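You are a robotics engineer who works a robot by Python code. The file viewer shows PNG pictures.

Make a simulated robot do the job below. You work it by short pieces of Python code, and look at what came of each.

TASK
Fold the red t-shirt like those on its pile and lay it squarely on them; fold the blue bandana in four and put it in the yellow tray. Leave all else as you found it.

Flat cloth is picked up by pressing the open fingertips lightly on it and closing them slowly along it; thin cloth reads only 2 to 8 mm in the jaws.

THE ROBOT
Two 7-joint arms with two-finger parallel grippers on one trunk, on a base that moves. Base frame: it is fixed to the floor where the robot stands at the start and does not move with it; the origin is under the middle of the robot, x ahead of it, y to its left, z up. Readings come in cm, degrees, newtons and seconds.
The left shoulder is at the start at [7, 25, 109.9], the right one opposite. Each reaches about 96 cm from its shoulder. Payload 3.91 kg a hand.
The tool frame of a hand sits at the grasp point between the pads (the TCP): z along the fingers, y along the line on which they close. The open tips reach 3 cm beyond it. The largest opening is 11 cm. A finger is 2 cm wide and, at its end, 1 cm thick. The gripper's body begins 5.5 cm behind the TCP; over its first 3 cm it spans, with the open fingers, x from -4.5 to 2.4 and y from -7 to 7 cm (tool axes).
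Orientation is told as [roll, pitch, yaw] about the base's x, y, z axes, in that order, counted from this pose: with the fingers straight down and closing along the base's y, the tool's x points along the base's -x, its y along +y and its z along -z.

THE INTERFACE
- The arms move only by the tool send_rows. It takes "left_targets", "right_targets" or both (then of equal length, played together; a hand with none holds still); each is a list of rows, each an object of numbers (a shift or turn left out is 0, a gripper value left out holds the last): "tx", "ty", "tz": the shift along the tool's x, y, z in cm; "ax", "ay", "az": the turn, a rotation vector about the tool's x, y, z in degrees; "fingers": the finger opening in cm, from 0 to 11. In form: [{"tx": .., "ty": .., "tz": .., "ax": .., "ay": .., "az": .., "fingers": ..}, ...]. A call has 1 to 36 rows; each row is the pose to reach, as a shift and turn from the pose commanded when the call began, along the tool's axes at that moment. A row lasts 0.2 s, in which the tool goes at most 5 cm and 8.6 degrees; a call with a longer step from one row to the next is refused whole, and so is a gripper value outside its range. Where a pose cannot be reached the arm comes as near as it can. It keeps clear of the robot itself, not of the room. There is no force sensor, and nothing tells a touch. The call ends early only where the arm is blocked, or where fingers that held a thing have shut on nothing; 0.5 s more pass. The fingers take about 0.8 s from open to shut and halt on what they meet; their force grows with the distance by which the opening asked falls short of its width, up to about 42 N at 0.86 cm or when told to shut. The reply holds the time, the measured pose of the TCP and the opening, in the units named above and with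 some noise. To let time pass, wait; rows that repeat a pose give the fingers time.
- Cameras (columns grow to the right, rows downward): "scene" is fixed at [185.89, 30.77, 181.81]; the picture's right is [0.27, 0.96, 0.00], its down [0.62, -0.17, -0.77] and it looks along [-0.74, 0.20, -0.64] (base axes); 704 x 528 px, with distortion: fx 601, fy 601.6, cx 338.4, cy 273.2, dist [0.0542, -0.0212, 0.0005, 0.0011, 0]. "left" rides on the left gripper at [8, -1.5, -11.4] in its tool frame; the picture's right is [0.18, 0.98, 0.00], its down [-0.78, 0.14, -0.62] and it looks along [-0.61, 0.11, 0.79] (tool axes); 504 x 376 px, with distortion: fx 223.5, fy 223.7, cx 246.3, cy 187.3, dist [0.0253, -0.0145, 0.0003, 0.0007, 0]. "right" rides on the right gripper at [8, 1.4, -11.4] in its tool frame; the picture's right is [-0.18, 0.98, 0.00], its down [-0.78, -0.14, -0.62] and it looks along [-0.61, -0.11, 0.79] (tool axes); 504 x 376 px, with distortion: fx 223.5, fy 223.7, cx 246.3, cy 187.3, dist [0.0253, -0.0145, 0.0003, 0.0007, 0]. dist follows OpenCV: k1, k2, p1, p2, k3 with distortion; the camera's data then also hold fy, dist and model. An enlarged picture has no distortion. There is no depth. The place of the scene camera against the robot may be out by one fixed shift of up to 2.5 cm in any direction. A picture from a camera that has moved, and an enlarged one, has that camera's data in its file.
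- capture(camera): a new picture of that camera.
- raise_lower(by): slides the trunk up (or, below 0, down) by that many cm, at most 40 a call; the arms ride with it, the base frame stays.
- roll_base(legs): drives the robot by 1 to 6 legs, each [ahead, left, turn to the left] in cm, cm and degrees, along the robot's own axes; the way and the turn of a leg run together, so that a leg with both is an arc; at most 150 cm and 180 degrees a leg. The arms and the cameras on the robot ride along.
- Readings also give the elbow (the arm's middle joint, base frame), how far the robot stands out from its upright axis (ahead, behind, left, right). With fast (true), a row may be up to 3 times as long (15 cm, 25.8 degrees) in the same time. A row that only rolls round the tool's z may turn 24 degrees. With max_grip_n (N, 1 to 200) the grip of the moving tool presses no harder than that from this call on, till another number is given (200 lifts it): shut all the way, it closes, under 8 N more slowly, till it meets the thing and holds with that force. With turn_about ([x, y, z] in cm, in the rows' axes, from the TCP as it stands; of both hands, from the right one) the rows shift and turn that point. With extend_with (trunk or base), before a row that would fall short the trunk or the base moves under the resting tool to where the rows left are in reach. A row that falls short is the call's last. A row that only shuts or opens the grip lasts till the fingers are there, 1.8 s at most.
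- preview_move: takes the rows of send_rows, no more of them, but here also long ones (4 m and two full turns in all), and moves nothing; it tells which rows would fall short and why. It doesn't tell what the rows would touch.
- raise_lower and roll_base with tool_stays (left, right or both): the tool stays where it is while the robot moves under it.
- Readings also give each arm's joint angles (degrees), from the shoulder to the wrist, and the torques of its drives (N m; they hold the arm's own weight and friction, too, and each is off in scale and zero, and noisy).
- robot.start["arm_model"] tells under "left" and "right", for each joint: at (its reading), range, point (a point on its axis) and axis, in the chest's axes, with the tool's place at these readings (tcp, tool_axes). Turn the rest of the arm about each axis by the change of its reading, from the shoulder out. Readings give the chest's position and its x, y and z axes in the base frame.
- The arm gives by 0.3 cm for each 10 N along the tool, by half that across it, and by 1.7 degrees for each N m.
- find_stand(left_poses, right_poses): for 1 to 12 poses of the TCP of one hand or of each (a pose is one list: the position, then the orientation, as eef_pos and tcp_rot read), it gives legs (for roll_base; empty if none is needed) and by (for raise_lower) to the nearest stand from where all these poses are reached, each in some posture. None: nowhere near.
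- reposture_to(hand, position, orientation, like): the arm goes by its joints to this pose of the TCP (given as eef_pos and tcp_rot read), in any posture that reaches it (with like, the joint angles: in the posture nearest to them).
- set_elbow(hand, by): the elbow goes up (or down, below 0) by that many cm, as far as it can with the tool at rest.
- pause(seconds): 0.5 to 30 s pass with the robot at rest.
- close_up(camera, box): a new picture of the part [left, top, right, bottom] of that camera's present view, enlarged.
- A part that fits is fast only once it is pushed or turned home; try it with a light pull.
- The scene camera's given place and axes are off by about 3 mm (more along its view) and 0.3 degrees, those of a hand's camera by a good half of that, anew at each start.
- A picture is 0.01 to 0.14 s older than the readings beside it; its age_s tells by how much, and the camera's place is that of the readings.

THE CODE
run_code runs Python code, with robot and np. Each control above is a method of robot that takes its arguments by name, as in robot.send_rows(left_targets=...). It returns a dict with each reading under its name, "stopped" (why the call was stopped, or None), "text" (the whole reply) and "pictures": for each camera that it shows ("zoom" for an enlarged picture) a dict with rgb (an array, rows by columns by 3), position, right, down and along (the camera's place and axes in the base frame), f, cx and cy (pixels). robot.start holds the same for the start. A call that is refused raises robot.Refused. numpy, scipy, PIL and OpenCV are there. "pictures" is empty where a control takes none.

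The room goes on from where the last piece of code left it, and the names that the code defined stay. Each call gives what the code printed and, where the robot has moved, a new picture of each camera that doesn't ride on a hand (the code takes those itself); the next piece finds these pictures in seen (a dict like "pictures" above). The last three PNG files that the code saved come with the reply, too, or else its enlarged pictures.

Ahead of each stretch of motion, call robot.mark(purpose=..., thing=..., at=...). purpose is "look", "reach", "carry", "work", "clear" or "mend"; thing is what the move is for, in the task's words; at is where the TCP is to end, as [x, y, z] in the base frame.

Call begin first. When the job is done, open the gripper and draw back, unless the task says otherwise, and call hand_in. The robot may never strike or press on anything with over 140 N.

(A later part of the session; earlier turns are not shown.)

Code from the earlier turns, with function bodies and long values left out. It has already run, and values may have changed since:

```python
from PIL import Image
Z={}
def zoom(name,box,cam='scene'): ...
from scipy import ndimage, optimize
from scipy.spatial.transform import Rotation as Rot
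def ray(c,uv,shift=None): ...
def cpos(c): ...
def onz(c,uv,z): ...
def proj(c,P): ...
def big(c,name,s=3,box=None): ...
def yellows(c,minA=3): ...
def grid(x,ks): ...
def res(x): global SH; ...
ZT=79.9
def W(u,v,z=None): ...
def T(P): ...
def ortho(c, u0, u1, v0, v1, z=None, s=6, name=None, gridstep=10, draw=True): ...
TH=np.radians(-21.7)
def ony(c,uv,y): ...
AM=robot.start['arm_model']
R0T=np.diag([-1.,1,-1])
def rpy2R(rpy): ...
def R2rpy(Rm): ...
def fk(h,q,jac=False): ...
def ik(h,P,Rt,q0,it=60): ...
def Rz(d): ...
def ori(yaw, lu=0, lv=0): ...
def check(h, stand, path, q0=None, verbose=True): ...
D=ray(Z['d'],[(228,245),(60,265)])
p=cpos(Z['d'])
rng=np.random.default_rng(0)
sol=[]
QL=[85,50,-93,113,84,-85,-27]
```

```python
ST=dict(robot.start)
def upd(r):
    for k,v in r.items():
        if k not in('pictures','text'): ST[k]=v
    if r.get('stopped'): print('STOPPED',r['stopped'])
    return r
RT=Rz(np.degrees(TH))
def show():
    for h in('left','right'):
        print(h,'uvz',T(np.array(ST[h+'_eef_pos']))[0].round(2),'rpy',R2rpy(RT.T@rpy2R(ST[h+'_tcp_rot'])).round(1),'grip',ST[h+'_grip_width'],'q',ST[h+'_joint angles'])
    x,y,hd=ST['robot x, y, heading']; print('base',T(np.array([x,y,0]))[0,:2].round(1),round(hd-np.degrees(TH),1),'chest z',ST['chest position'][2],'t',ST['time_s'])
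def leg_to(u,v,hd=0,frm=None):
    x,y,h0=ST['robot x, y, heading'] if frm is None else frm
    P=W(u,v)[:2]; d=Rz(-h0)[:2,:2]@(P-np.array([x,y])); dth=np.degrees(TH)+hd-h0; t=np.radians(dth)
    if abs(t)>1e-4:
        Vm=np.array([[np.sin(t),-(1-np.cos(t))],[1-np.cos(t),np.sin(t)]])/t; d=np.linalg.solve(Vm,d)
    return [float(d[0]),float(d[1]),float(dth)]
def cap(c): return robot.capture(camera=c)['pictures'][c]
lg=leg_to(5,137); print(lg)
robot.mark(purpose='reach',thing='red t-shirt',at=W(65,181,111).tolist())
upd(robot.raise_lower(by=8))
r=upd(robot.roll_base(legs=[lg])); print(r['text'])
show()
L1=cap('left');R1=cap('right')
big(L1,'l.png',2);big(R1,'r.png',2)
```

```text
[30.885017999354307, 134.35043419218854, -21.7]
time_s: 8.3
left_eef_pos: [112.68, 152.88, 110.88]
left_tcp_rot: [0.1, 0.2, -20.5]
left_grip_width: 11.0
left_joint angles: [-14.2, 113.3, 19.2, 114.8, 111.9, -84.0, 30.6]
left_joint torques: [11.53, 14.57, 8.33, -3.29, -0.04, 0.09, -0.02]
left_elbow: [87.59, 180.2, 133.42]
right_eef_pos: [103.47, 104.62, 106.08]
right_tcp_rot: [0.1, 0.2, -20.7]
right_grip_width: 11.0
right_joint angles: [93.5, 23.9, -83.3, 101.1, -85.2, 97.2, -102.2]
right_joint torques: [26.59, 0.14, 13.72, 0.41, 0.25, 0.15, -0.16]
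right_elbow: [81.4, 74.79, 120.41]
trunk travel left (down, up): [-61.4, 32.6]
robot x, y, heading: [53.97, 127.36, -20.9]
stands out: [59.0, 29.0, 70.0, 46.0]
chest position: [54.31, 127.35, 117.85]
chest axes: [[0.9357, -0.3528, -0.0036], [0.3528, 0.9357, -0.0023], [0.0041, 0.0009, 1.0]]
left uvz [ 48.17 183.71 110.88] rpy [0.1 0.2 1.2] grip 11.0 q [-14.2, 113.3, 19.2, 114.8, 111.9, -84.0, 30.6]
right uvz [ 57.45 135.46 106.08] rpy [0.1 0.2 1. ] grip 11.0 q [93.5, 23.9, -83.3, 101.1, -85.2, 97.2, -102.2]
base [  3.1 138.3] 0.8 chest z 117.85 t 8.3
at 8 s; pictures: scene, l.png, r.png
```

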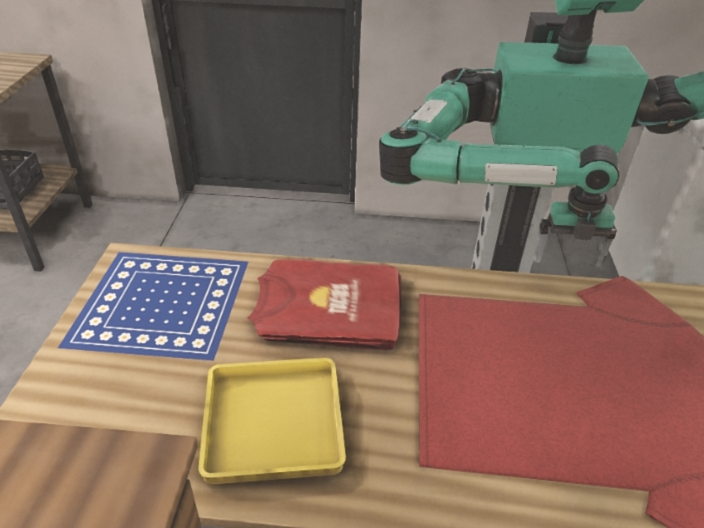

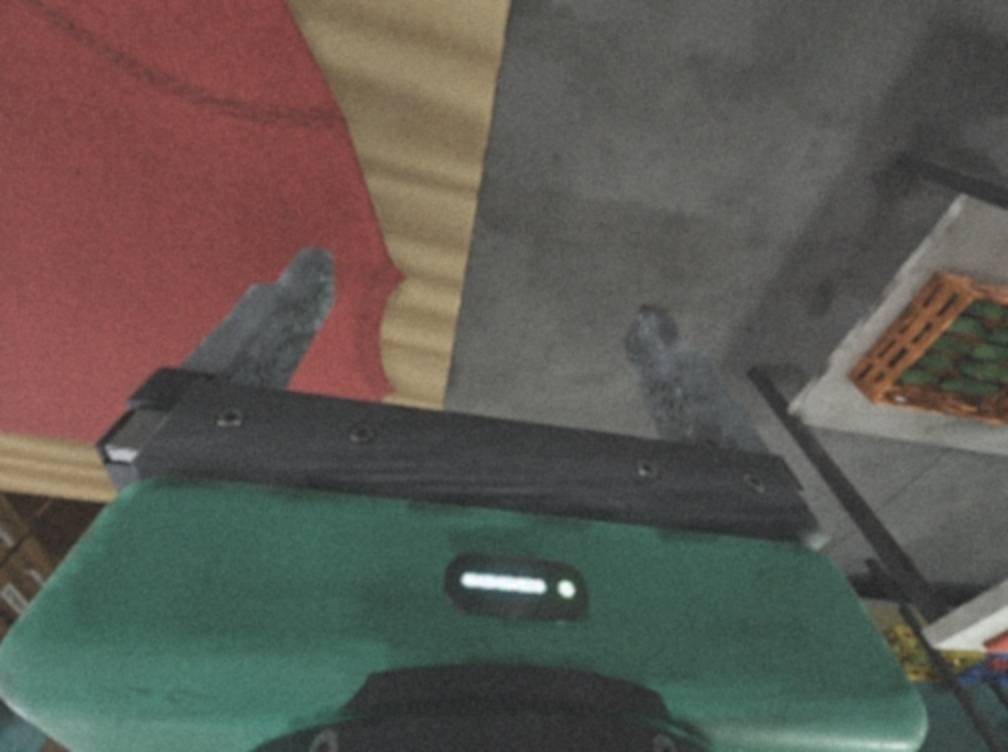

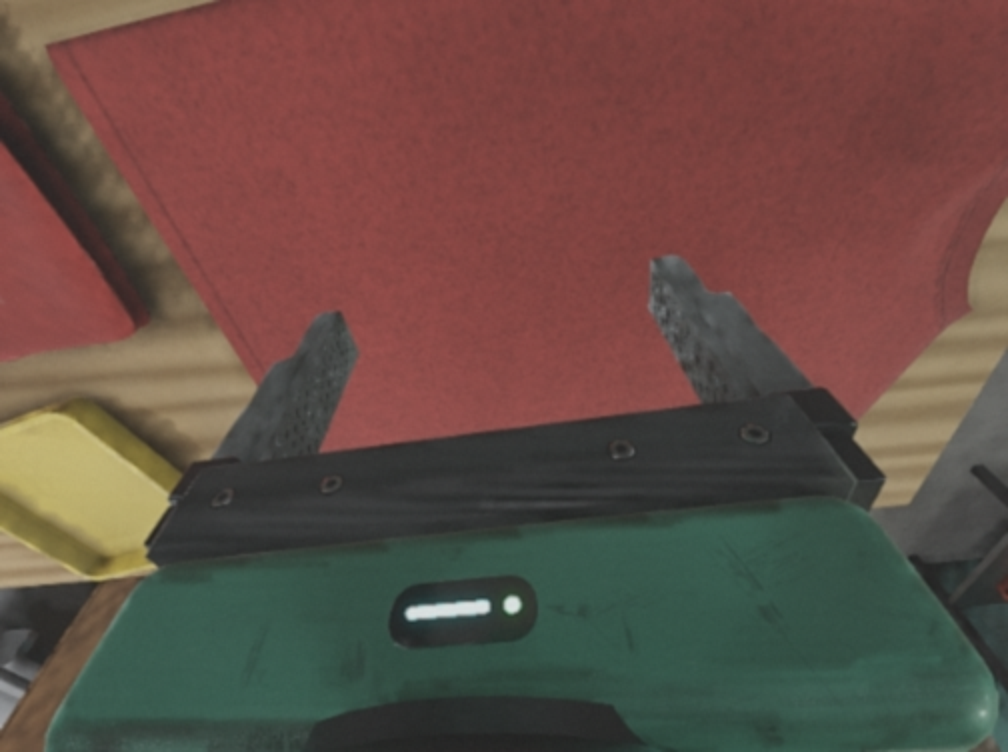

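```python
ortho(L1,30,120,95,190,s=8,name='l.png');ortho(R1,30,120,60,190,s=8,name='r.png')
S1=cap('scene'); ortho(S1,30,120,60,190,s=8,name='o.png')
def tp(c,pts,z=None,s=1): return T(onz(c,(np.array(pts,float)+0.5)/s-0.5,ZT if z is None else z))[:,:2].round(1).tolist()
print('L',tp(L1,[(405,277),(394,395),(345,120)],s=2))
print('R',tp(R1,[(47,46),(970,312)],s=2))
print('S',tp(Z['a'],[(145,67),(144,405),(588,449),(581,492),(451,65),(541,31),(470,91),(672,125),(703,158)]))
print(robot.capture(camera='left').keys())
```

```text
L [[61.8, 177.3], [77.9, 177.2], [48.8, 171.3]]
R [[45.7, 107.0], [78.1, 178.1]]
S [[46.4, 107.1], [95.4, 107.3], [95.5, 148.3], [100.0, 146.5], [41.7, 145.9], [33.5, 159.0], [46.5, 147.3], [50.0, 170.4], [55.4, 172.1]]
dict_keys(['stopped', 'text', 'taken', 'pictures'])
at 8 s; pictures: l.png, r.png, o.png
```

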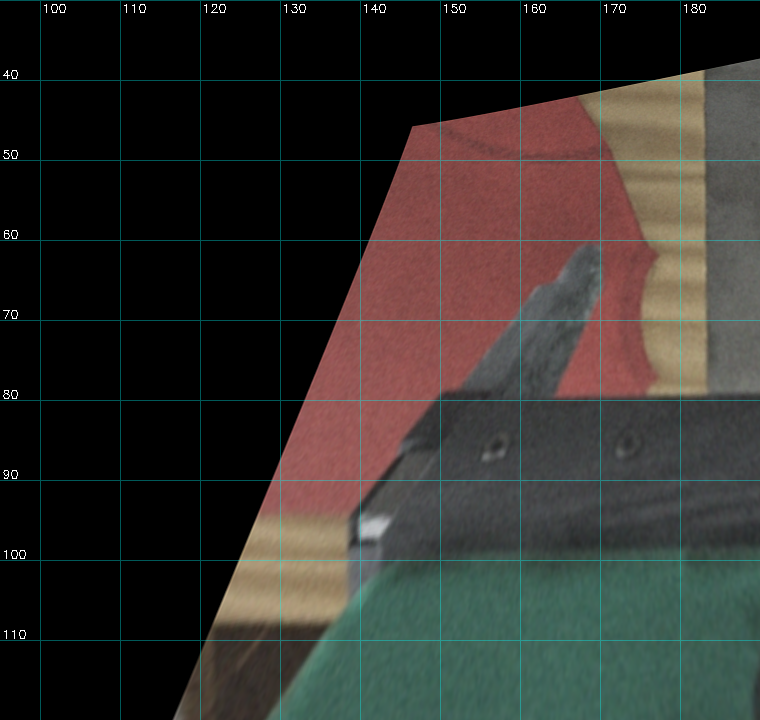

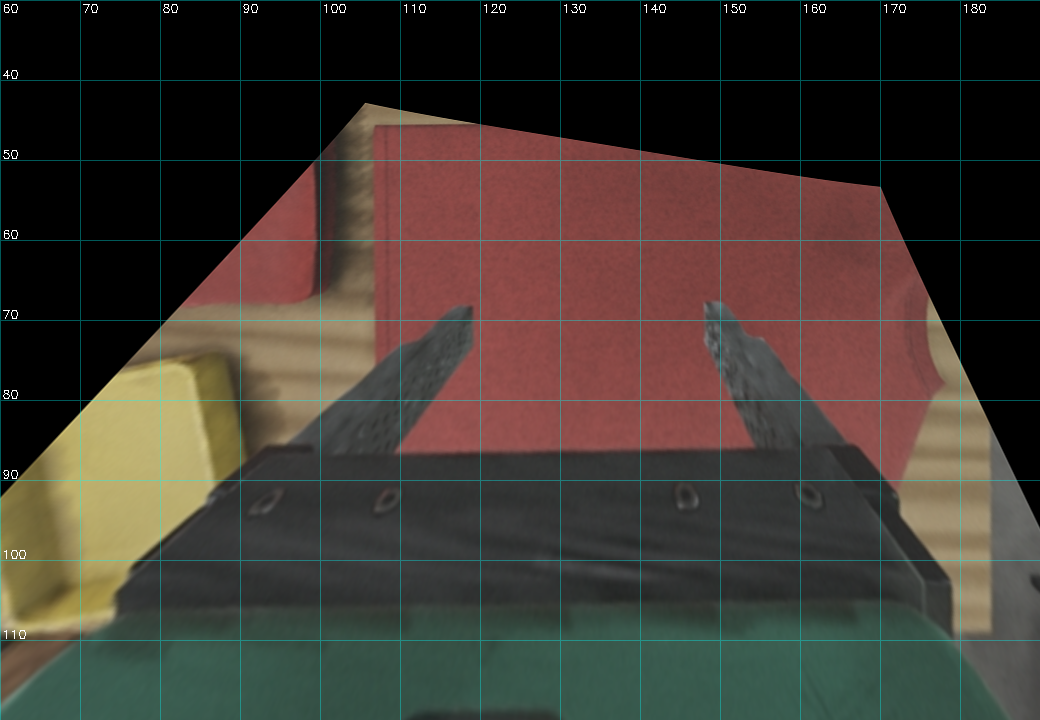

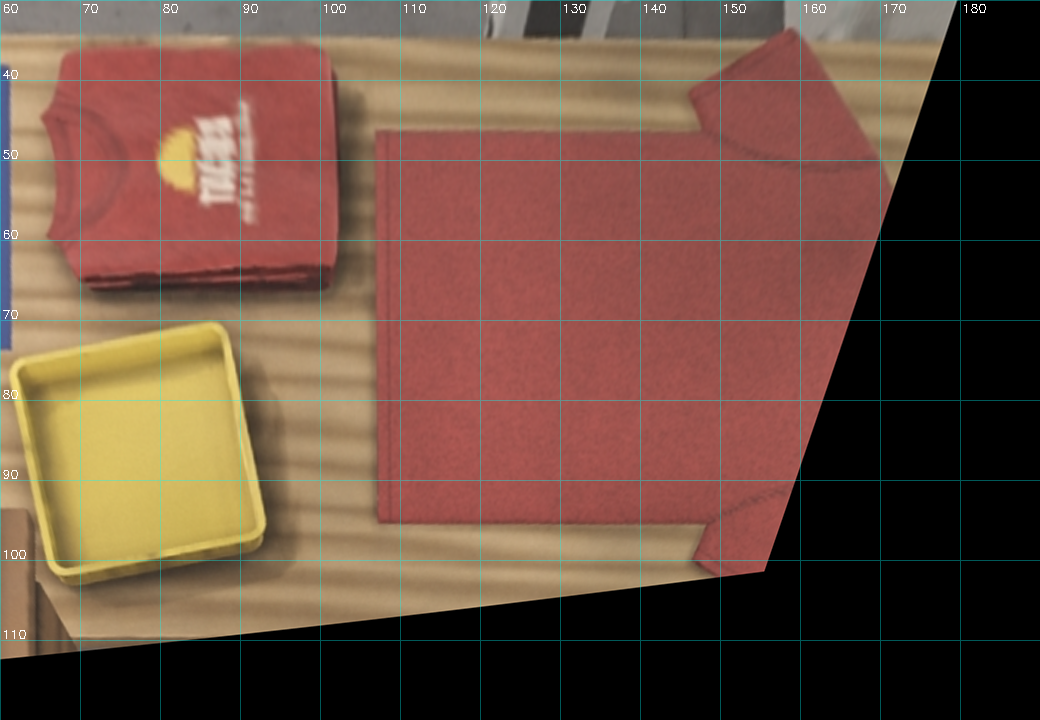

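```python
from scipy.spatial.transform import Slerp
CMD={}
def sync(hs=('left','right')):
    for h in hs: CMD[h]=(np.array(ST[h+'_eef_pos'],float),rpy2R(ST[h+'_tcp_rot']))
def pose(p):  # (u,v,z,yaw,lu,lv) in the table frame -> base frame
    return W(*p[:3]),RT@ori(*p[3:6])
def mkrows(h,path):
    P0,Rm=CMD[h]; rows=[]
    for p in path:
        P,Rt=pose(p); t=Rm.T@(P-P0); a=np.degrees(Rot.from_matrix(Rm.T@Rt).as_rotvec())
        row=dict(tx=t[0],ty=t[1],tz=t[2],ax=a[0],ay=a[1],az=a[2])
        if len(p)>6 and p[6] is not None and not np.isnan(p[6]): row['fingers']=p[6]
        rows.append({k:round(float(v),3) for k,v in row.items()})
    return rows
CUR={}
def cur_from_meas(h):
    P=T(np.array(ST[h+'_eef_pos']))[0]; Rt=RT.T@rpy2R(ST[h+'_tcp_rot'])
    y0=R2rpy(Rt)[2]
    f=optimize.least_squares(lambda x:Rot.from_matrix(ori(*x)@Rt.T).as_rotvec(),[y0,0,0])
    return np.r_[P,f.x,ST[h+'_grip_width']]
def resync(hs=('left','right')):
    sync(hs)
    for h in hs:
        g=CUR[h][6] if h in CUR else None
        CUR[h]=cur_from_meas(h)
        if g is not None: CUR[h][6]=g
def go(left=None,right=None,preview=False,**kw):
    a={}
    if left is not None: a['left_targets']=mkrows('left',left)
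    if right is not None: a['right_targets']=mkrows('right',right)
    if preview:
        r=robot.preview_move(**a); print(r['text']); return r
    r=upd(robot.send_rows(**a,**kw))
    for h,p in(('left',left),('right',right)):
        if p is not None:
            CMD[h]=pose(p[-1]); CUR[h]=np.array(p[-1],float)
            e=T(np.array(ST[h+'_eef_pos']))[0]-np.array(p[-1][:3]); print(h,'off',e.round(2),'grip',ST[h+'_grip_width'])
    if r.get('stopped'): print(r['text']); resync([h for h,p in(('left',left),('right',right)) if p is not None])
    return r
def ease(n): 
    s=np.arange(1,n+1)/n; return 0.5*s+0.5*(0.5-0.5*np.cos(np.pi*s))
def line(a,b,n,e=True):
    a=np.array(a,float);b=np.array(b,float); s=ease(n) if e else np.arange(1,n+1)/n
    return [a+(b-a)*k for k in s]
def stand():
    x,y,hd=ST['robot x, y, heading']; b=T(np.array([x,y,0]))[0]; return (b[0],b[1],hd-np.degrees(TH),ST['chest position'][2])
resync()
print(CUR)
check('left',stand(),[(44,159,100,-90,0,0),(38,158,90,-90,0,0),(37.5,158,83,-90,0,0),(40,158,92,-90,-5,0),(56,158,103,-90,-15,0),(72,158,93,-90,-20,0),(76,158,84,-90,-25,0)],QL)
check('right',stand(),[(50,109,100,-90,0,0),(48,109,83,-90,0,0),(56,109,93,-90,-15,0),(66,109,85,-90,-30,0)],ST['right_joint angles'])
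def tri(obs):
    A=np.zeros((3,3));b=np.zeros(3)
    for c,uv in obs:
        d=ray(c,uv)[0];M=np.eye(3)-np.outer(d,d);A+=M;b+=M@cpos(c)
    P=np.linalg.solve(A,b); return T(P)[0].round(2),[round(float(np.linalg.norm(np.cross(P-cpos(c),ray(c,uv)[0]))),2) for c,uv in obs]
print(tri([(R1,(66,166)),(Z['c'],(640,303))]),tri([(R1,(23.3,22.8)),(Z['a'],(145,67))]),tri([(R1,(484.8,155.8)),(L1,(196.8,197.3))]))
```

```text
{'left': array([ 4.81677739e+01,  1.83708852e+02,  1.10880000e+02,  1.19982547e+00,
       -2.02050326e-01,  9.57894839e-02,  1.10000000e+01]), 'right': array([ 5.74544414e+01,  1.35463547e+02,  1.06080000e+02,  9.99825467e-01,
       -2.01714727e-01,  9.64941878e-02,  1.10000000e+01])}
left [44, 159, 100, -90, 0, 0] err 0.0 0.0 q [96.0, 54.0, -95.0, 133.0, 93.0, -87.0, -12.0] margin 11 elbow z 121
left [38, 158, 90, -90, 0, 0] err 0.0 0.0 q [79.0, 54.0, -98.0, 140.0, 74.0, -85.0, -3.0] margin 4 elbow z 113
left [38.0, 158.0, 83.0, -90.0, 0.0, 0.0] err 0.0 0.0 q [65.0, 53.0, -96.0, 136.0, 61.0, -84.0, -5.0] margin 8 elbow z 107
left [40, 158, 92, -90, -5, 0] err 0.0 0.0 q [82.0, 53.0, -96.0, 135.0, 84.0, -86.0, -8.0] margin 9 elbow z 114
left [56, 158, 103, -90, -15, 0] err 0.0 0.0 q [100.0, 41.0, -99.0, 102.0, 110.0, -94.0, -31.0] margin 21 elbow z 123
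left [72, 158, 93, -90, -20, 0] err 0.0 0.0 q [87.0, 22.0, -97.0, 58.0, 104.0, -98.0, -55.0] margin 17 elbow z 116
left [76, 158, 84, -90, -25, 0] err 0.0 0.0 q [77.0, 6.0, -88.0, 22.0, 91.0, -102.0, -74.0] margin 13 elbow z 109
right [50, 109, 100, -90, 0, 0] err 0.0 0.0 q [95.0, 65.0, -94.0, 124.0, -88.0, 89.0, -30.0] margin 20 elbow z 119
right [48, 109, 83, -90, 0, 0] err 0.0 0.0 q [68.0, 64.0, -92.0, 122.0, -109.0, 77.0, -29.0] margin 22 elbow z 111
right [56, 109, 93, -90, -15, 0] err 0.0 0.0 q [89.0, 54.0, -99.0, 103.0, -81.0, 91.0, -41.0] margin 24 elbow z 117
right [66, 109, 85, -90, -30, 0] err 0.0 0.0 q [84.0, 34.0, -106.0, 65.0, -71.0, 97.0, -61.0] margin 18 elbow z 114
(array([ 65.91, 101.33,  82.9 ]), [0.07, 0.07]) (array([ 45.76, 106.95,  79.58]), [0.22, 0.22]) (array([ 77.53, 177.32,  80.52]), [0.1, 0.1])
at 8 s; pictures: none, as the robot has not moved
```

```python
robot.mark(purpose='reach',thing='red t-shirt',at=W(48,109.5,83).tolist())
go(right=line(CUR['right'],[49,109.5,101,-90,0,0,5],16))
robot.mark(purpose='reach',thing='red t-shirt',at=W(37.5,158,83).tolist())
P,Rt=pose([42,159,99,-90,0,0])
r=upd(robot.reposture_to(hand='left',position=P.tolist(),orientation=R2rpy(Rt).tolist(),like=[94,54,-95,135,91,-87,-10]))
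resync(['left']);show()
L2=cap('left');R2=cap('right')
big(L2,'l.png',2);big(R2,'r.png',2)
```

```text
right off [-0.13 -0.07  0.03] grip 4.96
left uvz [ 42.02 159.    99.04] rpy [ -0.2   0.  -89.8] grip 11.0 q [90.9, 54.8, -91.1, 136.4, 90.1, -89.3, -9.2]
right uvz [ 48.89 109.36 101.01] rpy [  0.1  -0.1 -89.9] grip 4.96 q [88.2, 65.9, -84.5, 126.6, -88.7, 93.5, -28.4]
base [  3.1 138.3] 0.8 chest z 118.24 t 17.8
at 18 s; pictures: scene, l.png, r.png
```

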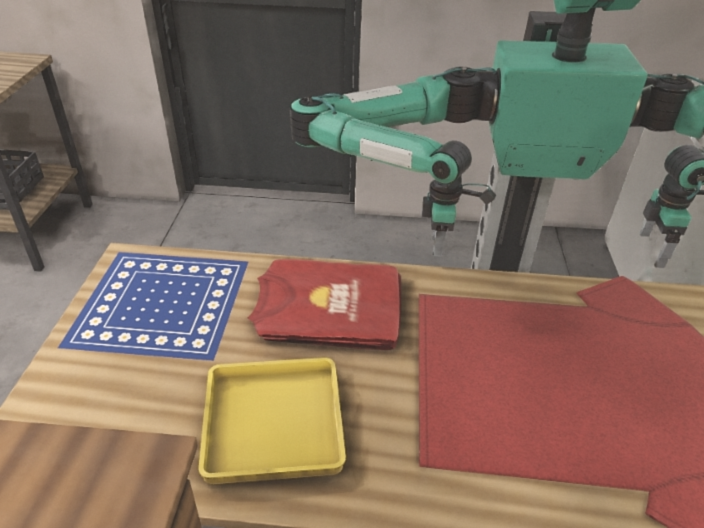

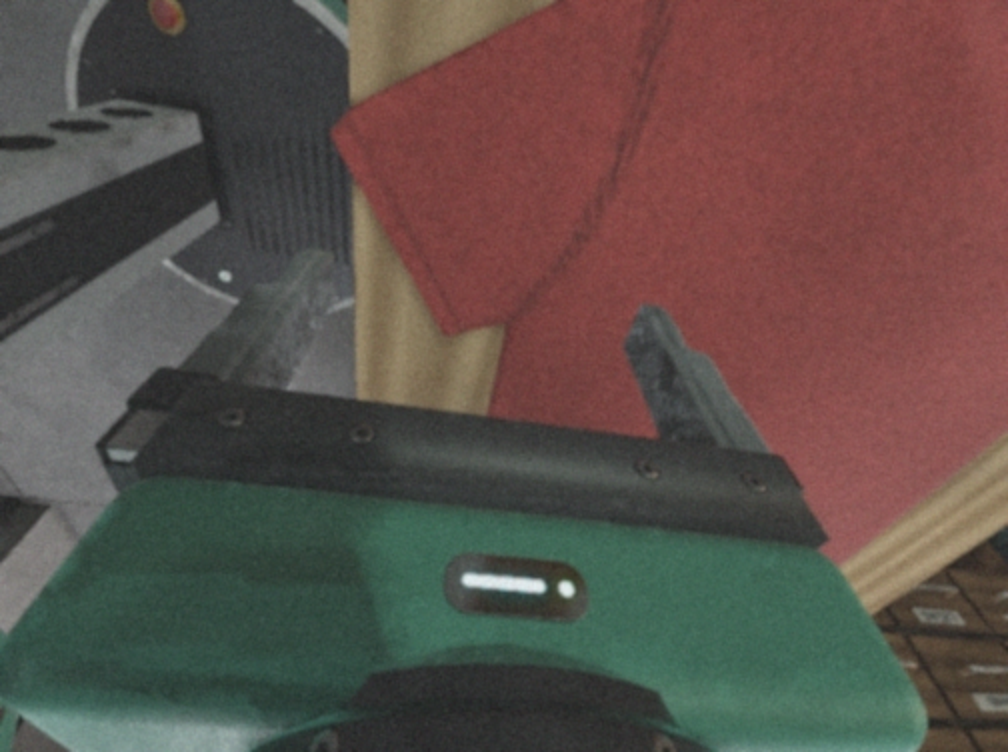

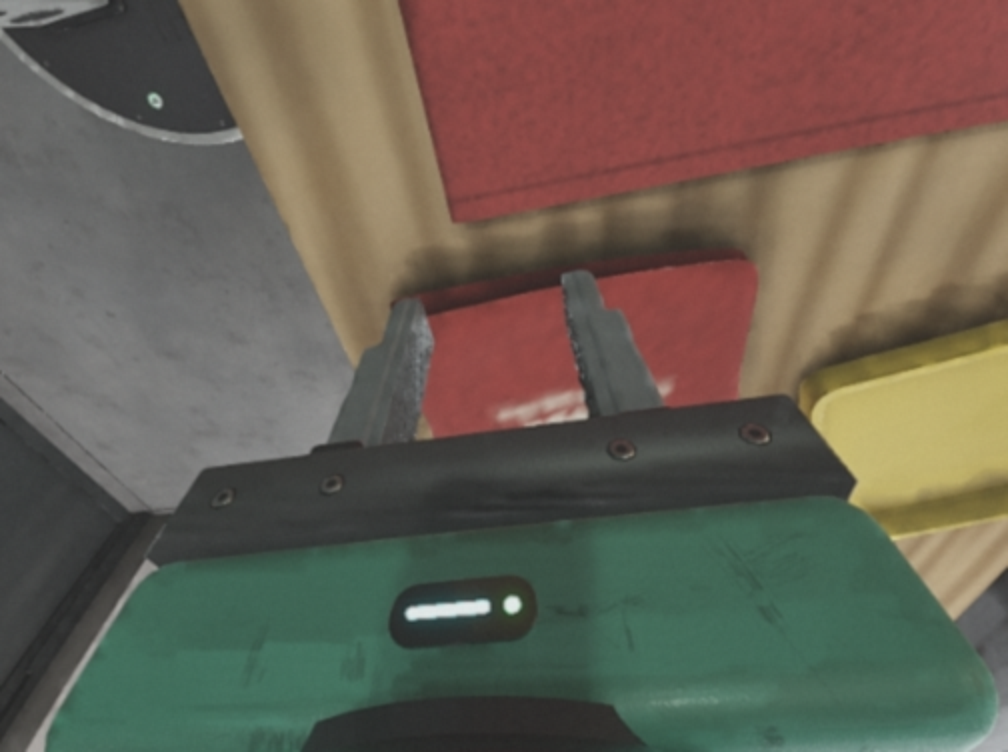

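```python
print('L tip, lower, armpit, table edge',tp(L2,[(331,131),(451,335),(505,324),(349,50),(357,350)],z=80.0,s=2))
print('R hem corner, table edge',tp(R2,[(452,222),(240,130),(340,335)],z=80.0,s=2))
print('hem corner',tri([(R1,(23.3,22.8)),(R2,(225.8,110.8))]))
for z in(82.5,83,83.5):
    print(z,'R2 pile',tp(R2,[(421,405),(757,275),(745,350),(700,265),(470,308)],z=z,s=2))
    print('   S pile',tp(Z['c'],[(30,211),(72,47),(75,281),(640,303),(660,150)],z=z))
Z['p']=robot.close_up(camera='scene',box=[240,240,410,368])['pictures']['zoom']
ortho(Z['p'],30,75,60,110,z=83,s=18,gridstep=5,name='o.png')
ortho(R2,30,75,60,115,z=83,s=18,gridstep=5,name='r.png')
ortho(L2,28,60,140,170,z=80,s=18,gridstep=5,name='l.png')
```

```text
L tip, lower, armpit, table edge [[31.9, 160.1], [40.8, 147.0], [44.9, 148.8], [33.0, 164.3], [33.4, 144.1]]
R hem corner, table edge [[45.5, 106.8], [33.5, 114.9], [33.8, 99.1]]
hem corner (array([ 45.54, 106.71,  79.6 ]), [0.09, 0.09])
82.5 R2 pile [[39.4, 92.2], [66.5, 100.0], [66.8, 93.3], [62.4, 101.5], [45.7, 101.1]]
   S pile [[62.1, 66.7], [47.7, 66.0], [67.3, 70.4], [65.6, 101.4], [53.1, 102.1]]
83 R2 pile [[39.5, 92.6], [66.3, 100.3], [66.5, 93.7], [62.2, 101.8], [45.8, 101.3]]
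   S pile [[62.6, 66.9], [48.3, 66.2], [67.8, 70.6], [66.1, 101.4], [53.7, 102.1]]
83.5 R2 pile [[39.7, 93.1], [66.0, 100.6], [66.2, 94.1], [62.0, 102.1], [45.9, 101.6]]
   S pile [[63.1, 67.1], [48.9, 66.4], [68.3, 70.7], [66.6, 101.4], [54.2, 102.1]]
at 18 s; pictures: o.png, r.png, l.png
```

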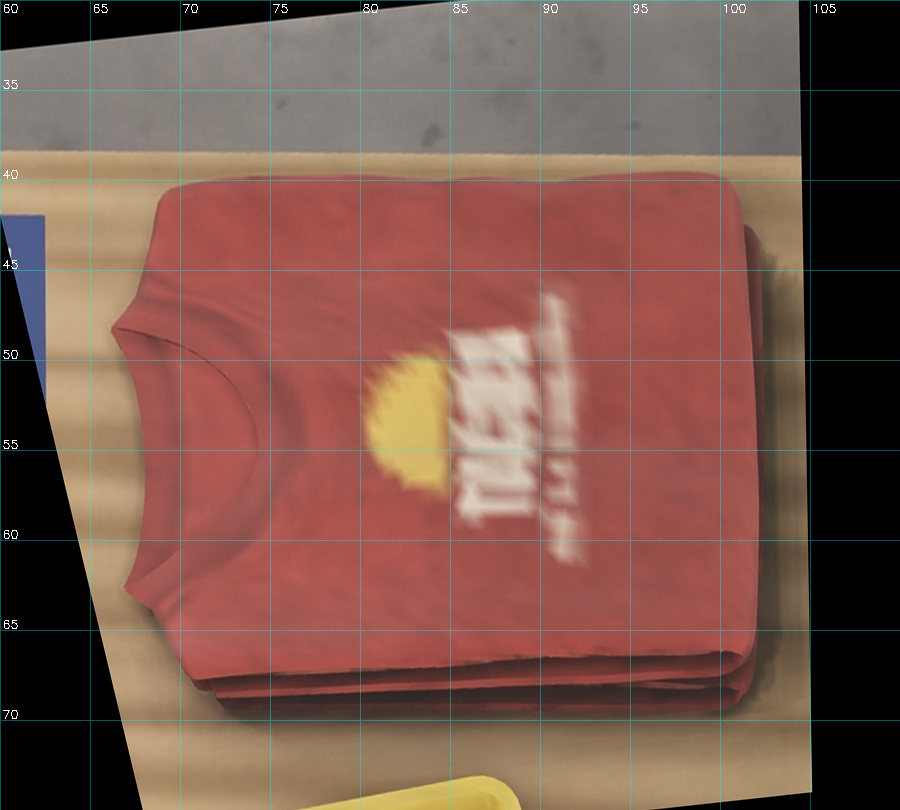

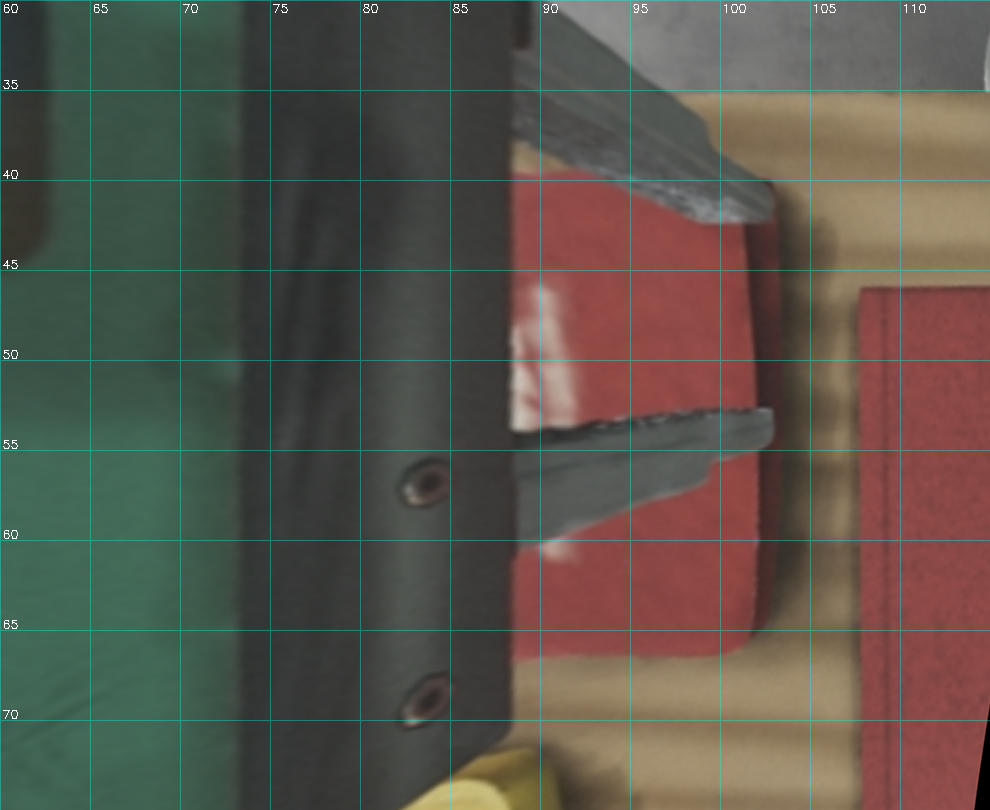

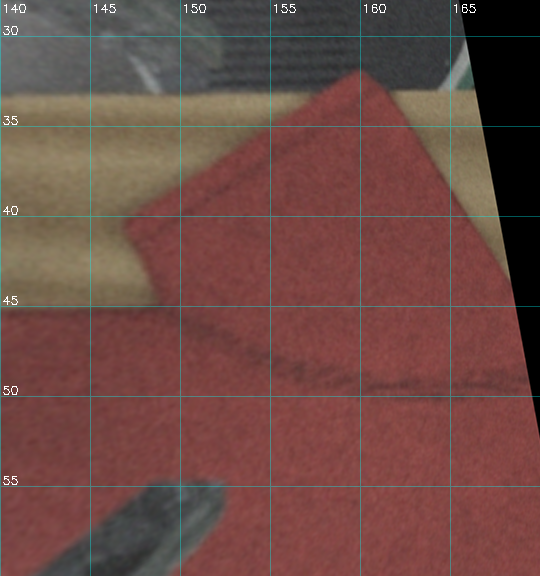

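```python
robot.mark(purpose='reach',thing='red t-shirt',at=W(36.3,159.6,83).tolist())
go(left=line(CUR['left'],[36.3,159.6,84.4,-90,0,0,4.2],9),right=line(CUR['right'],[48.2,109.2,84.4,-90,0,0,4.2],9))
show()
for h in('left','right'): print(ST[h+'_joint torques'])
L3=cap('left');R3=cap('right')
big(L3,'l.png',2);big(R3,'r.png',2)
```

```text
left off [-0.03  0.05 -0.05] grip 4.2
right off [-0.1  -0.12 -0.01] grip 4.35
left uvz [ 36.27 159.65  84.35] rpy [  0.3   0.1 -90.1] grip 4.2 q [75.3, 55.9, -105.2, 140.1, 62.8, -79.4, -3.2]
right uvz [ 48.1  109.08  84.39] rpy [ -0.3   0.  -90. ] grip 4.35 q [73.9, 64.6, -95.6, 123.2, -107.0, 77.2, -28.1]
base [  3.1 138.3] 0.8 chest z 117.71 t 20.1
[14.88, 2.13, 6.07, 4.95, -0.06, 0.15, 0.02]
[16.88, 4.4, 12.03, 2.5, 0.16, 0.01, -0.11]
at 20 s; pictures: scene, l.png, r.png
```

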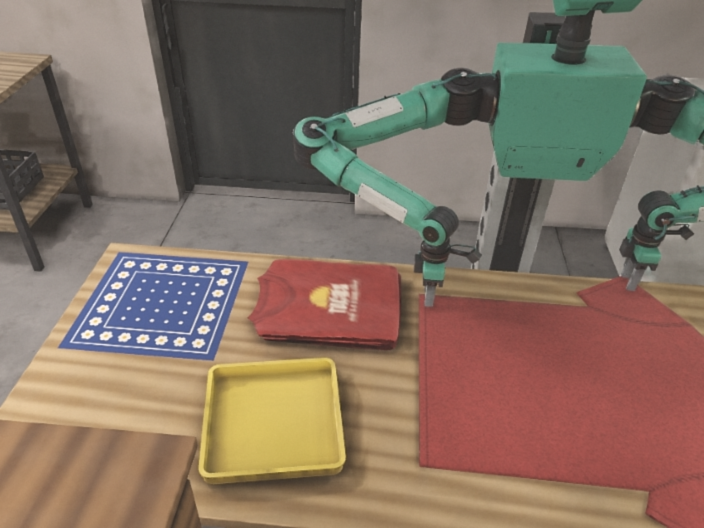

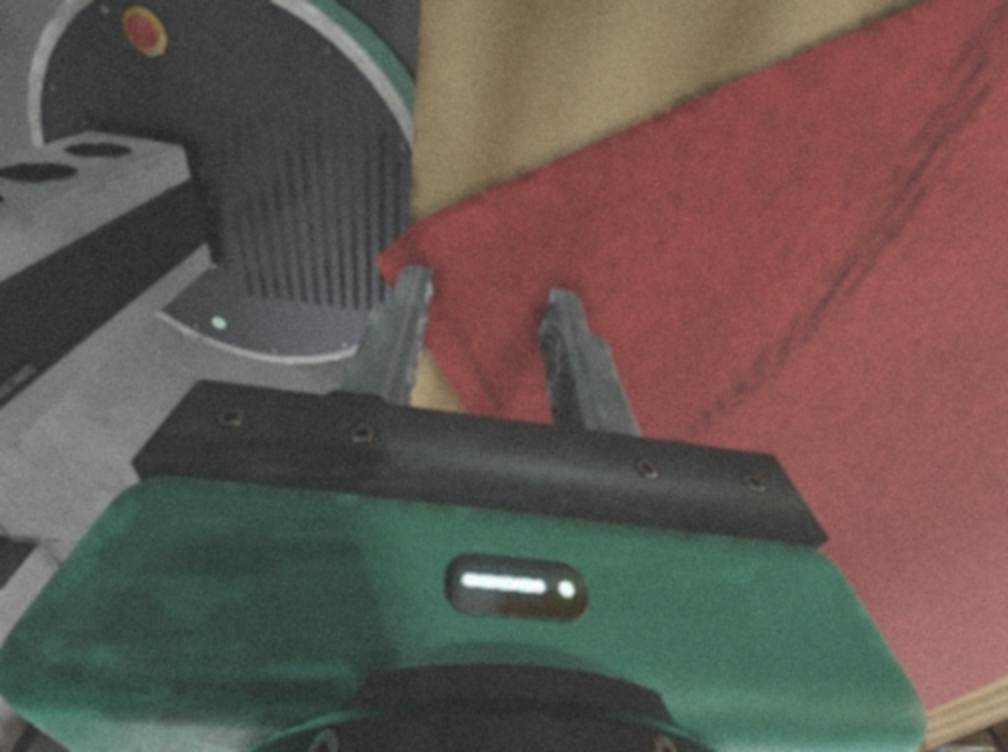

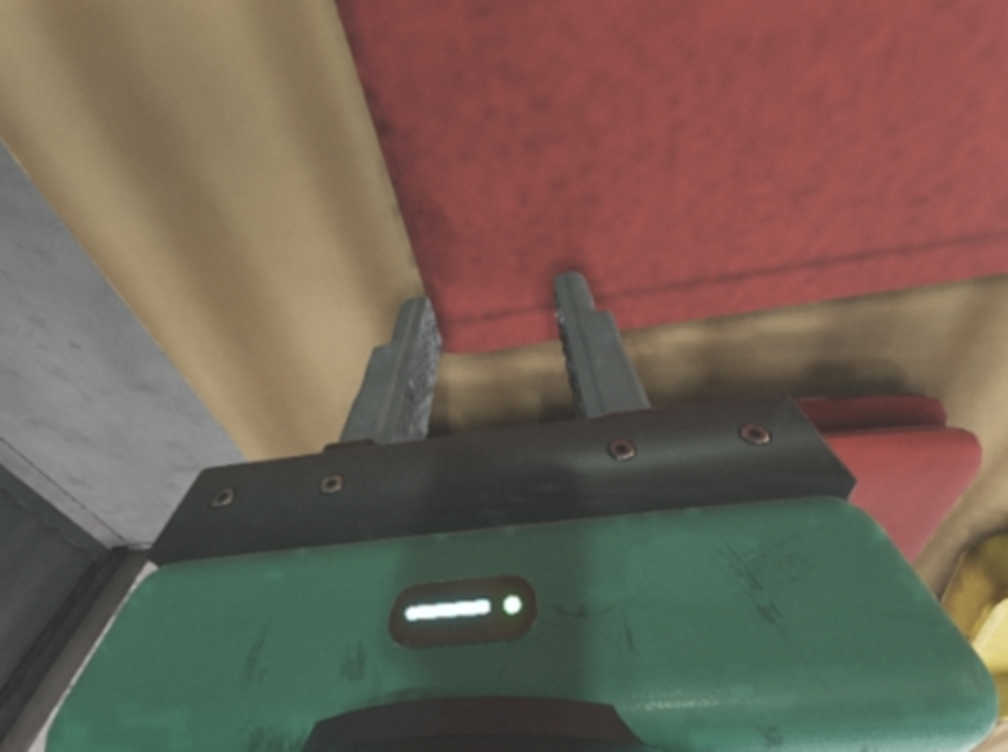

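```python
h2=lambda x,y:((x+.5)/2-.5,(y+.5)/2-.5)
print('tip',tri([(L2,h2(331,131)),(L3,h2(377,262))]))
print('hem',tri([(R2,h2(452,222)),(R3,h2(443,354))]))
for z in(79.5,80,80.5):
    print(z,tp(L3,[(377,262),(414,190),(419,10)],z=z,s=2),tp(L2,[(331,131),(349,50)],z=z,s=2),tp(R3,[(443,354),(335,0),(1000,275),(10,152),(245,460)],z=z,s=2),tp(R2,[(452,222),(400,0),(1000,125),(240,130)],z=z,s=2))
for c,h in((L3,'left'),(R3,'right')):
    P=np.array(ST[h+'_eef_pos']);Rm=rpy2R(ST[h+'_tcp_rot']);g=ST[h+'_grip_width']/2
    print(h,(proj(c,[P+Rm@np.array([1,s*(g+.5),3]) for s in(-1,1)])*2+.5).round(0))
zoom('a',[400,255,470,325]); zoom('b2',[590,250,670,320])
```

```text
tip (array([ 32.01, 160.13,  80.31]), [0.0, 0.0])
hem (array([ 45.63, 107.08,  80.77]), [0.02, 0.02])
79.5 [[31.9, 159.7], [33.1, 162.6], [32.9, 167.4]] [[31.8, 159.9], [32.9, 164.2]] [[45.3, 106.2], [45.3, 118.4], [67.5, 106.1], [33.1, 116.7], [33.1, 101.3]] [[45.4, 106.7], [45.4, 119.2], [81.8, 106.5], [33.3, 114.9]]
80 [[32.0, 160.0], [33.1, 162.8], [32.9, 167.5]] [[31.9, 160.1], [33.0, 164.3]] [[45.4, 106.6], [45.4, 118.4], [66.9, 106.4], [33.6, 116.7], [33.6, 101.8]] [[45.5, 106.8], [45.5, 119.2], [81.3, 106.7], [33.5, 114.9]]
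80.5 [[32.0, 160.2], [33.2, 162.9], [33.0, 167.5]] [[32.1, 160.2], [33.2, 164.3]] [[45.6, 106.9], [45.6, 118.3], [66.4, 106.8], [34.2, 116.7], [34.1, 102.2]] [[45.6, 107.0], [45.6, 119.2], [80.9, 106.9], [33.8, 114.9]]
left [[421. 268.]
 [568. 293.]]
right [[414. 297.]
 [564. 273.]]
at 20 s; pictures: a.png, b2.png
```

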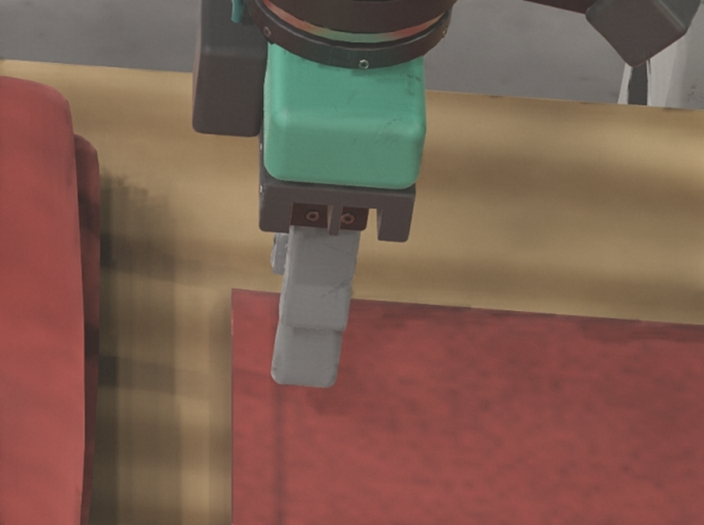

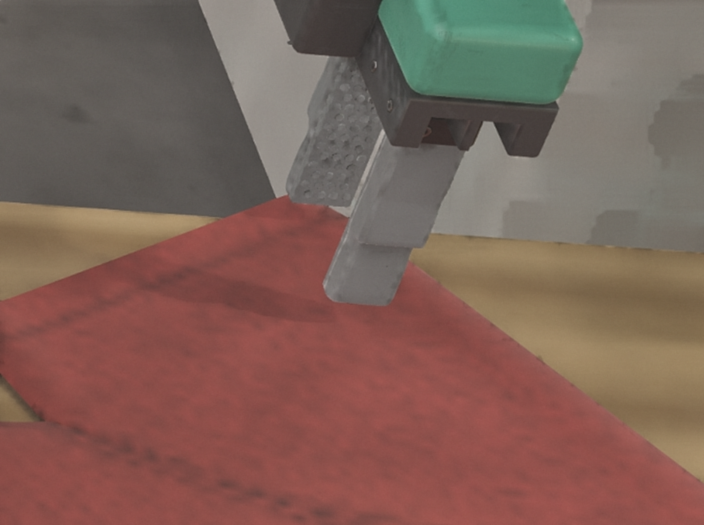

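```python
def force(h,tq0):
    # change of outside force on the tool (table frame, N) from the change of the drives' torques
    q=ST[h+'_joint angles'];p,r,pt,J=fk(h,q,True); Jp=J[:3]/100
    d=np.array(ST[h+'_joint torques'])-np.array(tq0)
    F=-np.linalg.lstsq(Jp.T,d,rcond=None)[0]
    C=np.array(ST['chest axes']).T
    return (RT.T@C@F).round(1)
TQ={h:list(ST[h+'_joint torques']) for h in('left','right')}
go(left=line(CUR['left'],[36.2,159.7,82.8,-90,0,0,4.2],4),right=line(CUR['right'],[48.3,109.2,82.8,-90,0,0,4.2],4))
for h in('left','right'): print(ST[h+'_joint torques'],force(h,TQ[h]))
show()
L4=cap('left');R4=cap('right')
def pair(a,b,name='lr.png',box=(126,60,376,230),s=3):
    ims=[np.array(Image.fromarray(c['rgb']).crop(box).resize(((box[2]-box[0])*s,(box[3]-box[1])*s),Image.BICUBIC)) for c in(a,b)]
    Image.fromarray(np.hstack(ims)).save(name)
pair(L4,R4)
```

```text
left off [ 0.03 -0.01  0.27] grip 4.2
right off [-0.14 -0.11  0.58] grip 4.06
[12.04, 1.4, 4.12, 3.06, 0.01, 0.04, -0.09] [-0.7  1.9 11. ]
[11.97, 2.43, 6.25, 2.24, 0.42, 0.01, -0.09] [ 1.3 -3.1 14.4]
left uvz [ 36.23 159.69  83.07] rpy [  0.3   0.  -90.1] grip 4.2 q [73.7, 55.6, -105.9, 138.9, 60.9, -78.4, -3.6]
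right uvz [ 48.16 109.09  83.38] rpy [  0.6   0.  -90. ] grip 4.06 q [72.7, 64.2, -95.9, 122.5, -108.9, 75.9, -27.9]
base [  3.1 138.3] 0.8 chest z 117.76 t 21.3
at 21 s; pictures: scene, lr.png
```

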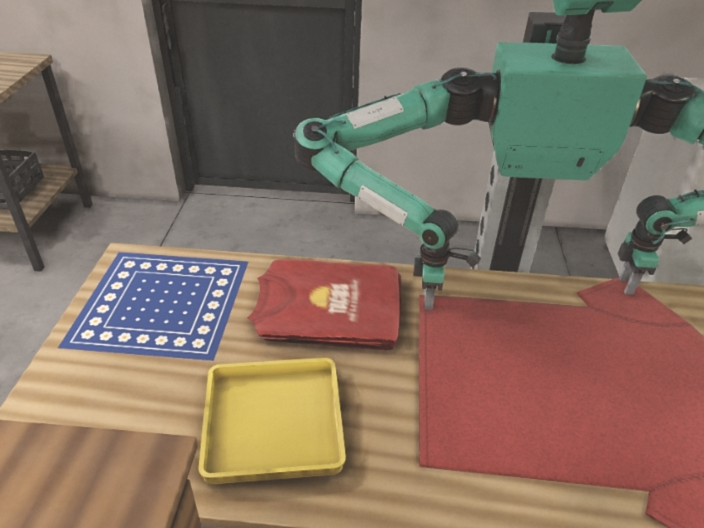

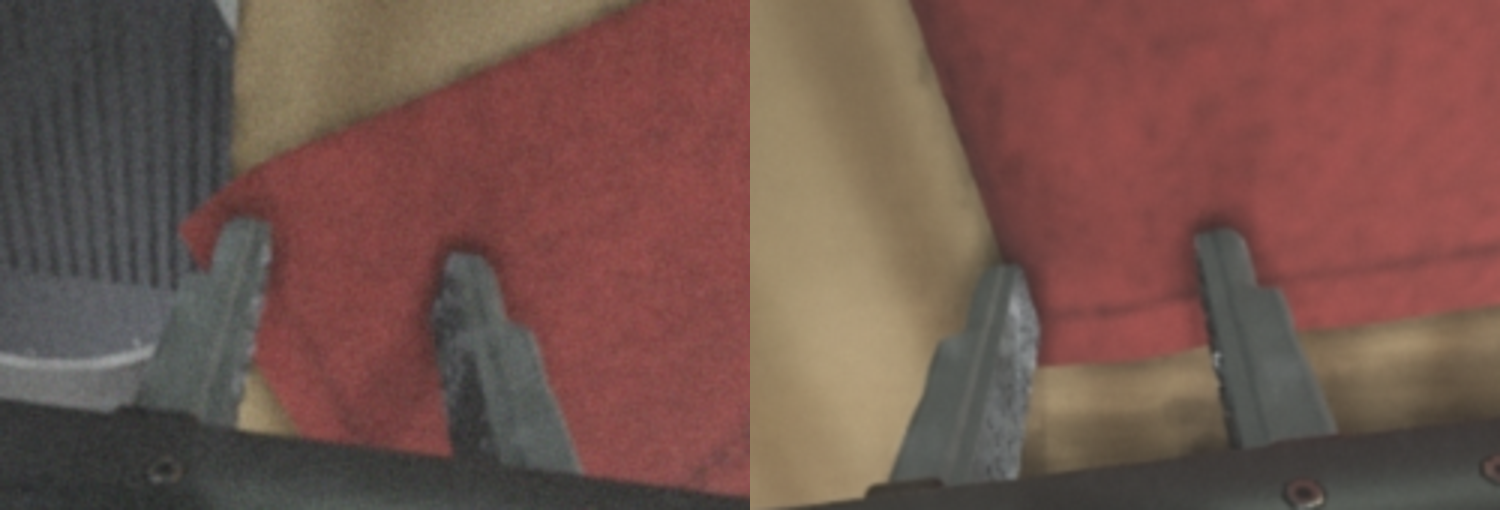

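```python
def pinch_path(h,du,dv,z,n=9):
    a=CUR[h].copy(); b=a.copy(); b[0]+=du;b[1]+=dv;b[6]=0;b[2]=z; a[2]=z
    p=line(a,b,n,e=False); return p+[p[-1]]
robot.mark(purpose='reach',thing='red t-shirt',at=W(38,159.7,83).tolist())
go(left=pinch_path('left',1.8,0,82.88),right=pinch_path('right',1.8,0,83.15))
for h in('left','right'): print(force(h,TQ[h]))
show()
L4=cap('left');R4=cap('right');pair(L4,R4)
zoom('a',[400,255,470,325]); zoom('b2',[590,250,670,320]);pair(L4,R4)
```

```text
left off [-0.04 -0.05  0.18] grip 0.48
right off [-0.18 -0.12  0.25] grip 0.53
[-3.4  0.3  7.8]
[-1.1  0.7  2.7]
left uvz [ 37.96 159.65  83.06] rpy [  0.2  -0.2 -90.5] grip 0.48 q [74.4, 55.2, -105.0, 136.5, 62.9, -77.8, -6.1]
right uvz [ 49.92 109.08  83.4 ] rpy [  0.1  -0.1 -89.9] grip 0.53 q [73.1, 62.8, -95.2, 119.6, -107.3, 76.4, -29.8]
base [  3.  138.3] 0.8 chest z 117.73 t 23.4
at 24 s; pictures: scene, a.png, b2.png, lr.png
```

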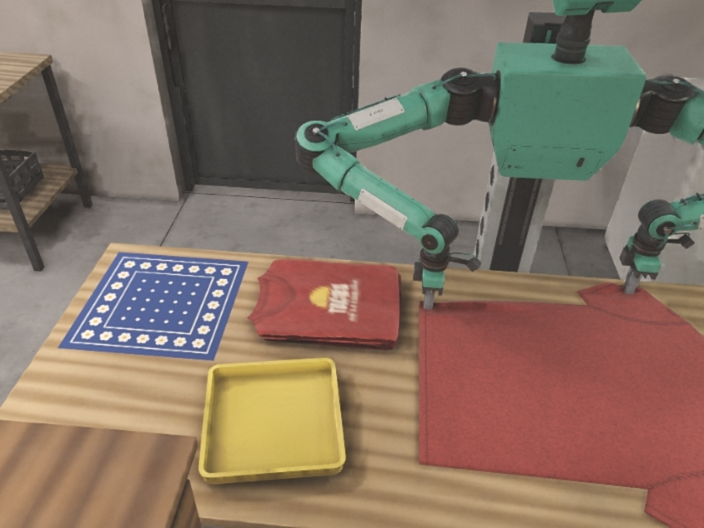

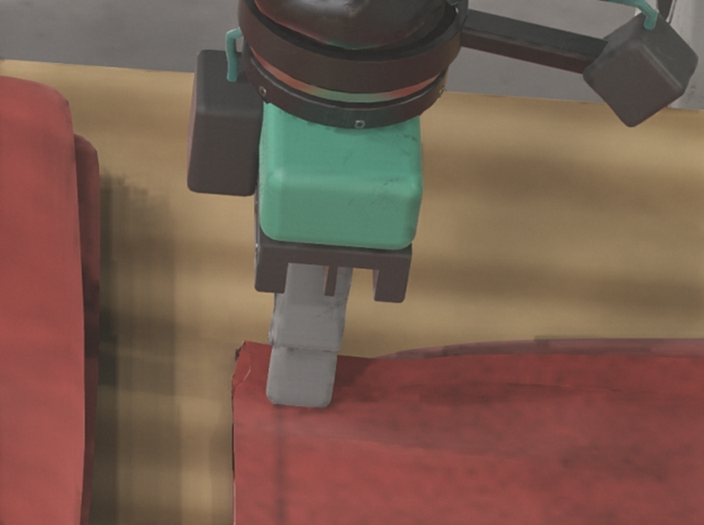

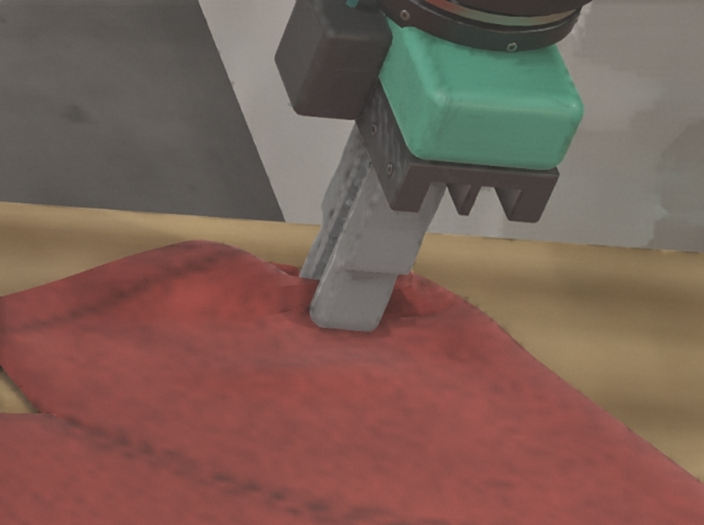

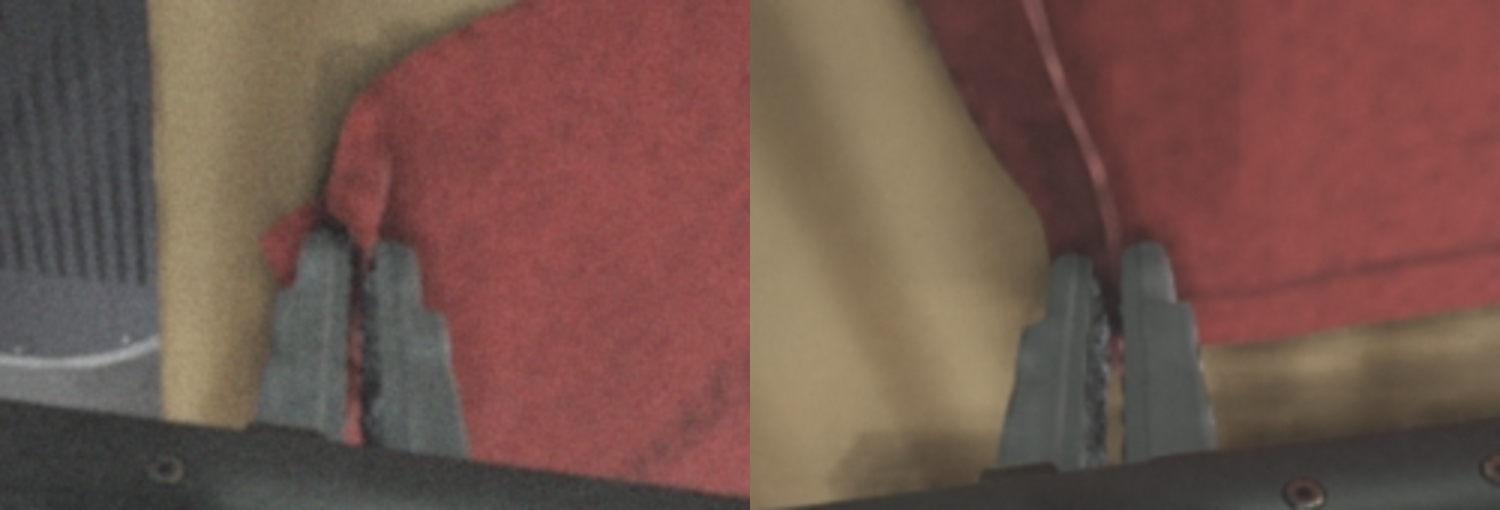

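```python
def tip2tcp(tip,yaw,lu,lv): return np.array(tip,float)-3*ori(yaw,lu,lv)[:,2]
def tipof(p): return np.array(p[:3])+3*ori(*p[3:6])[:,2]
def arc(h,end_tip,H,lu1,lv1,n=18,sag=(0,0),yaw1=None):
    a=CUR[h]; t0=tipof(a); t1=np.array(end_tip,float); out=[]
    for s in ease(n):
        ph=np.pi*s; k=0.5-0.5*np.cos(ph)
        t=t0+(t1-t0)*k; t[2]+=H*np.sin(ph); t[:2]+=np.array(sag)*np.sin(ph)
        yaw=a[3] if yaw1 is None else a[3]+(yaw1-a[3])*s
        lu=a[4]+(lu1-a[4])*s; lv=a[5]+(lv1-a[5])*s
        out.append(np.r_[tip2tcp(t,yaw,lu,lv),yaw,lu,lv,0])
    return out
pl=arc('left',[73.9,159.6,81.6],17.7,-27,0,n=20,sag=(0,-0.2)); pr=arc('right',[61.3,109.3,81.9],6.7,-35,0,n=20,sag=(0,0.2))
r=go(left=pl,right=pr,preview=True)
```

```text
every row is in reach
at 24 s; pictures: scene
```

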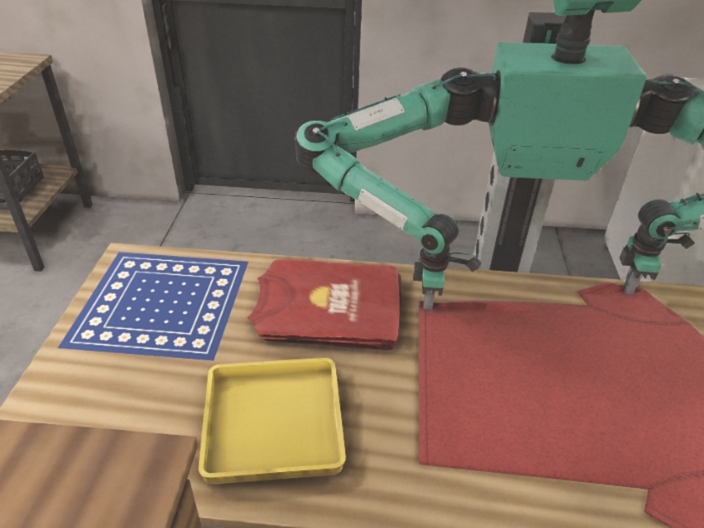

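```python
pl=arc('left',[73.9,159.6,81.6],17.7,-27,0,n=24,sag=(0,-0.2)); pr=arc('right',[61.3,109.3,81.9],6.7,-35,0,n=24,sag=(0,0.2))
robot.mark(purpose='work',thing='red t-shirt',at=W(*pl[-1][:3]).tolist())
go(left=pl,right=pr)
show()
L5=cap('left');R5=cap('right');pair(L5,R5,box=(0,0,504,260),s=2)
zoom('a',[400,240,704,468]);ortho(Z['a'],30,110,95,180,z=80.4,s=10,gridstep=5,name='o.png');
```

```text
left off [ 0.16 -0.19  0.06] grip 0.44
right off [-0.11 -0.12  0.09] grip 0.49
left uvz [ 75.42 159.41  84.33] rpy [-26.7   0.3 -90.4] grip 0.44 q [79.1, 9.0, -96.2, 27.1, 99.5, -102.2, -72.9]
right uvz [ 62.91 109.18  84.45] rpy [-35.1   0.  -90.1] grip 0.49 q [76.8, 37.9, -94.2, 70.0, -76.4, 104.0, -55.9]
base [  3.1 138.3] 0.8 chest z 117.83 t 29.7
at 30 s; pictures: scene, a.png, o.png
```

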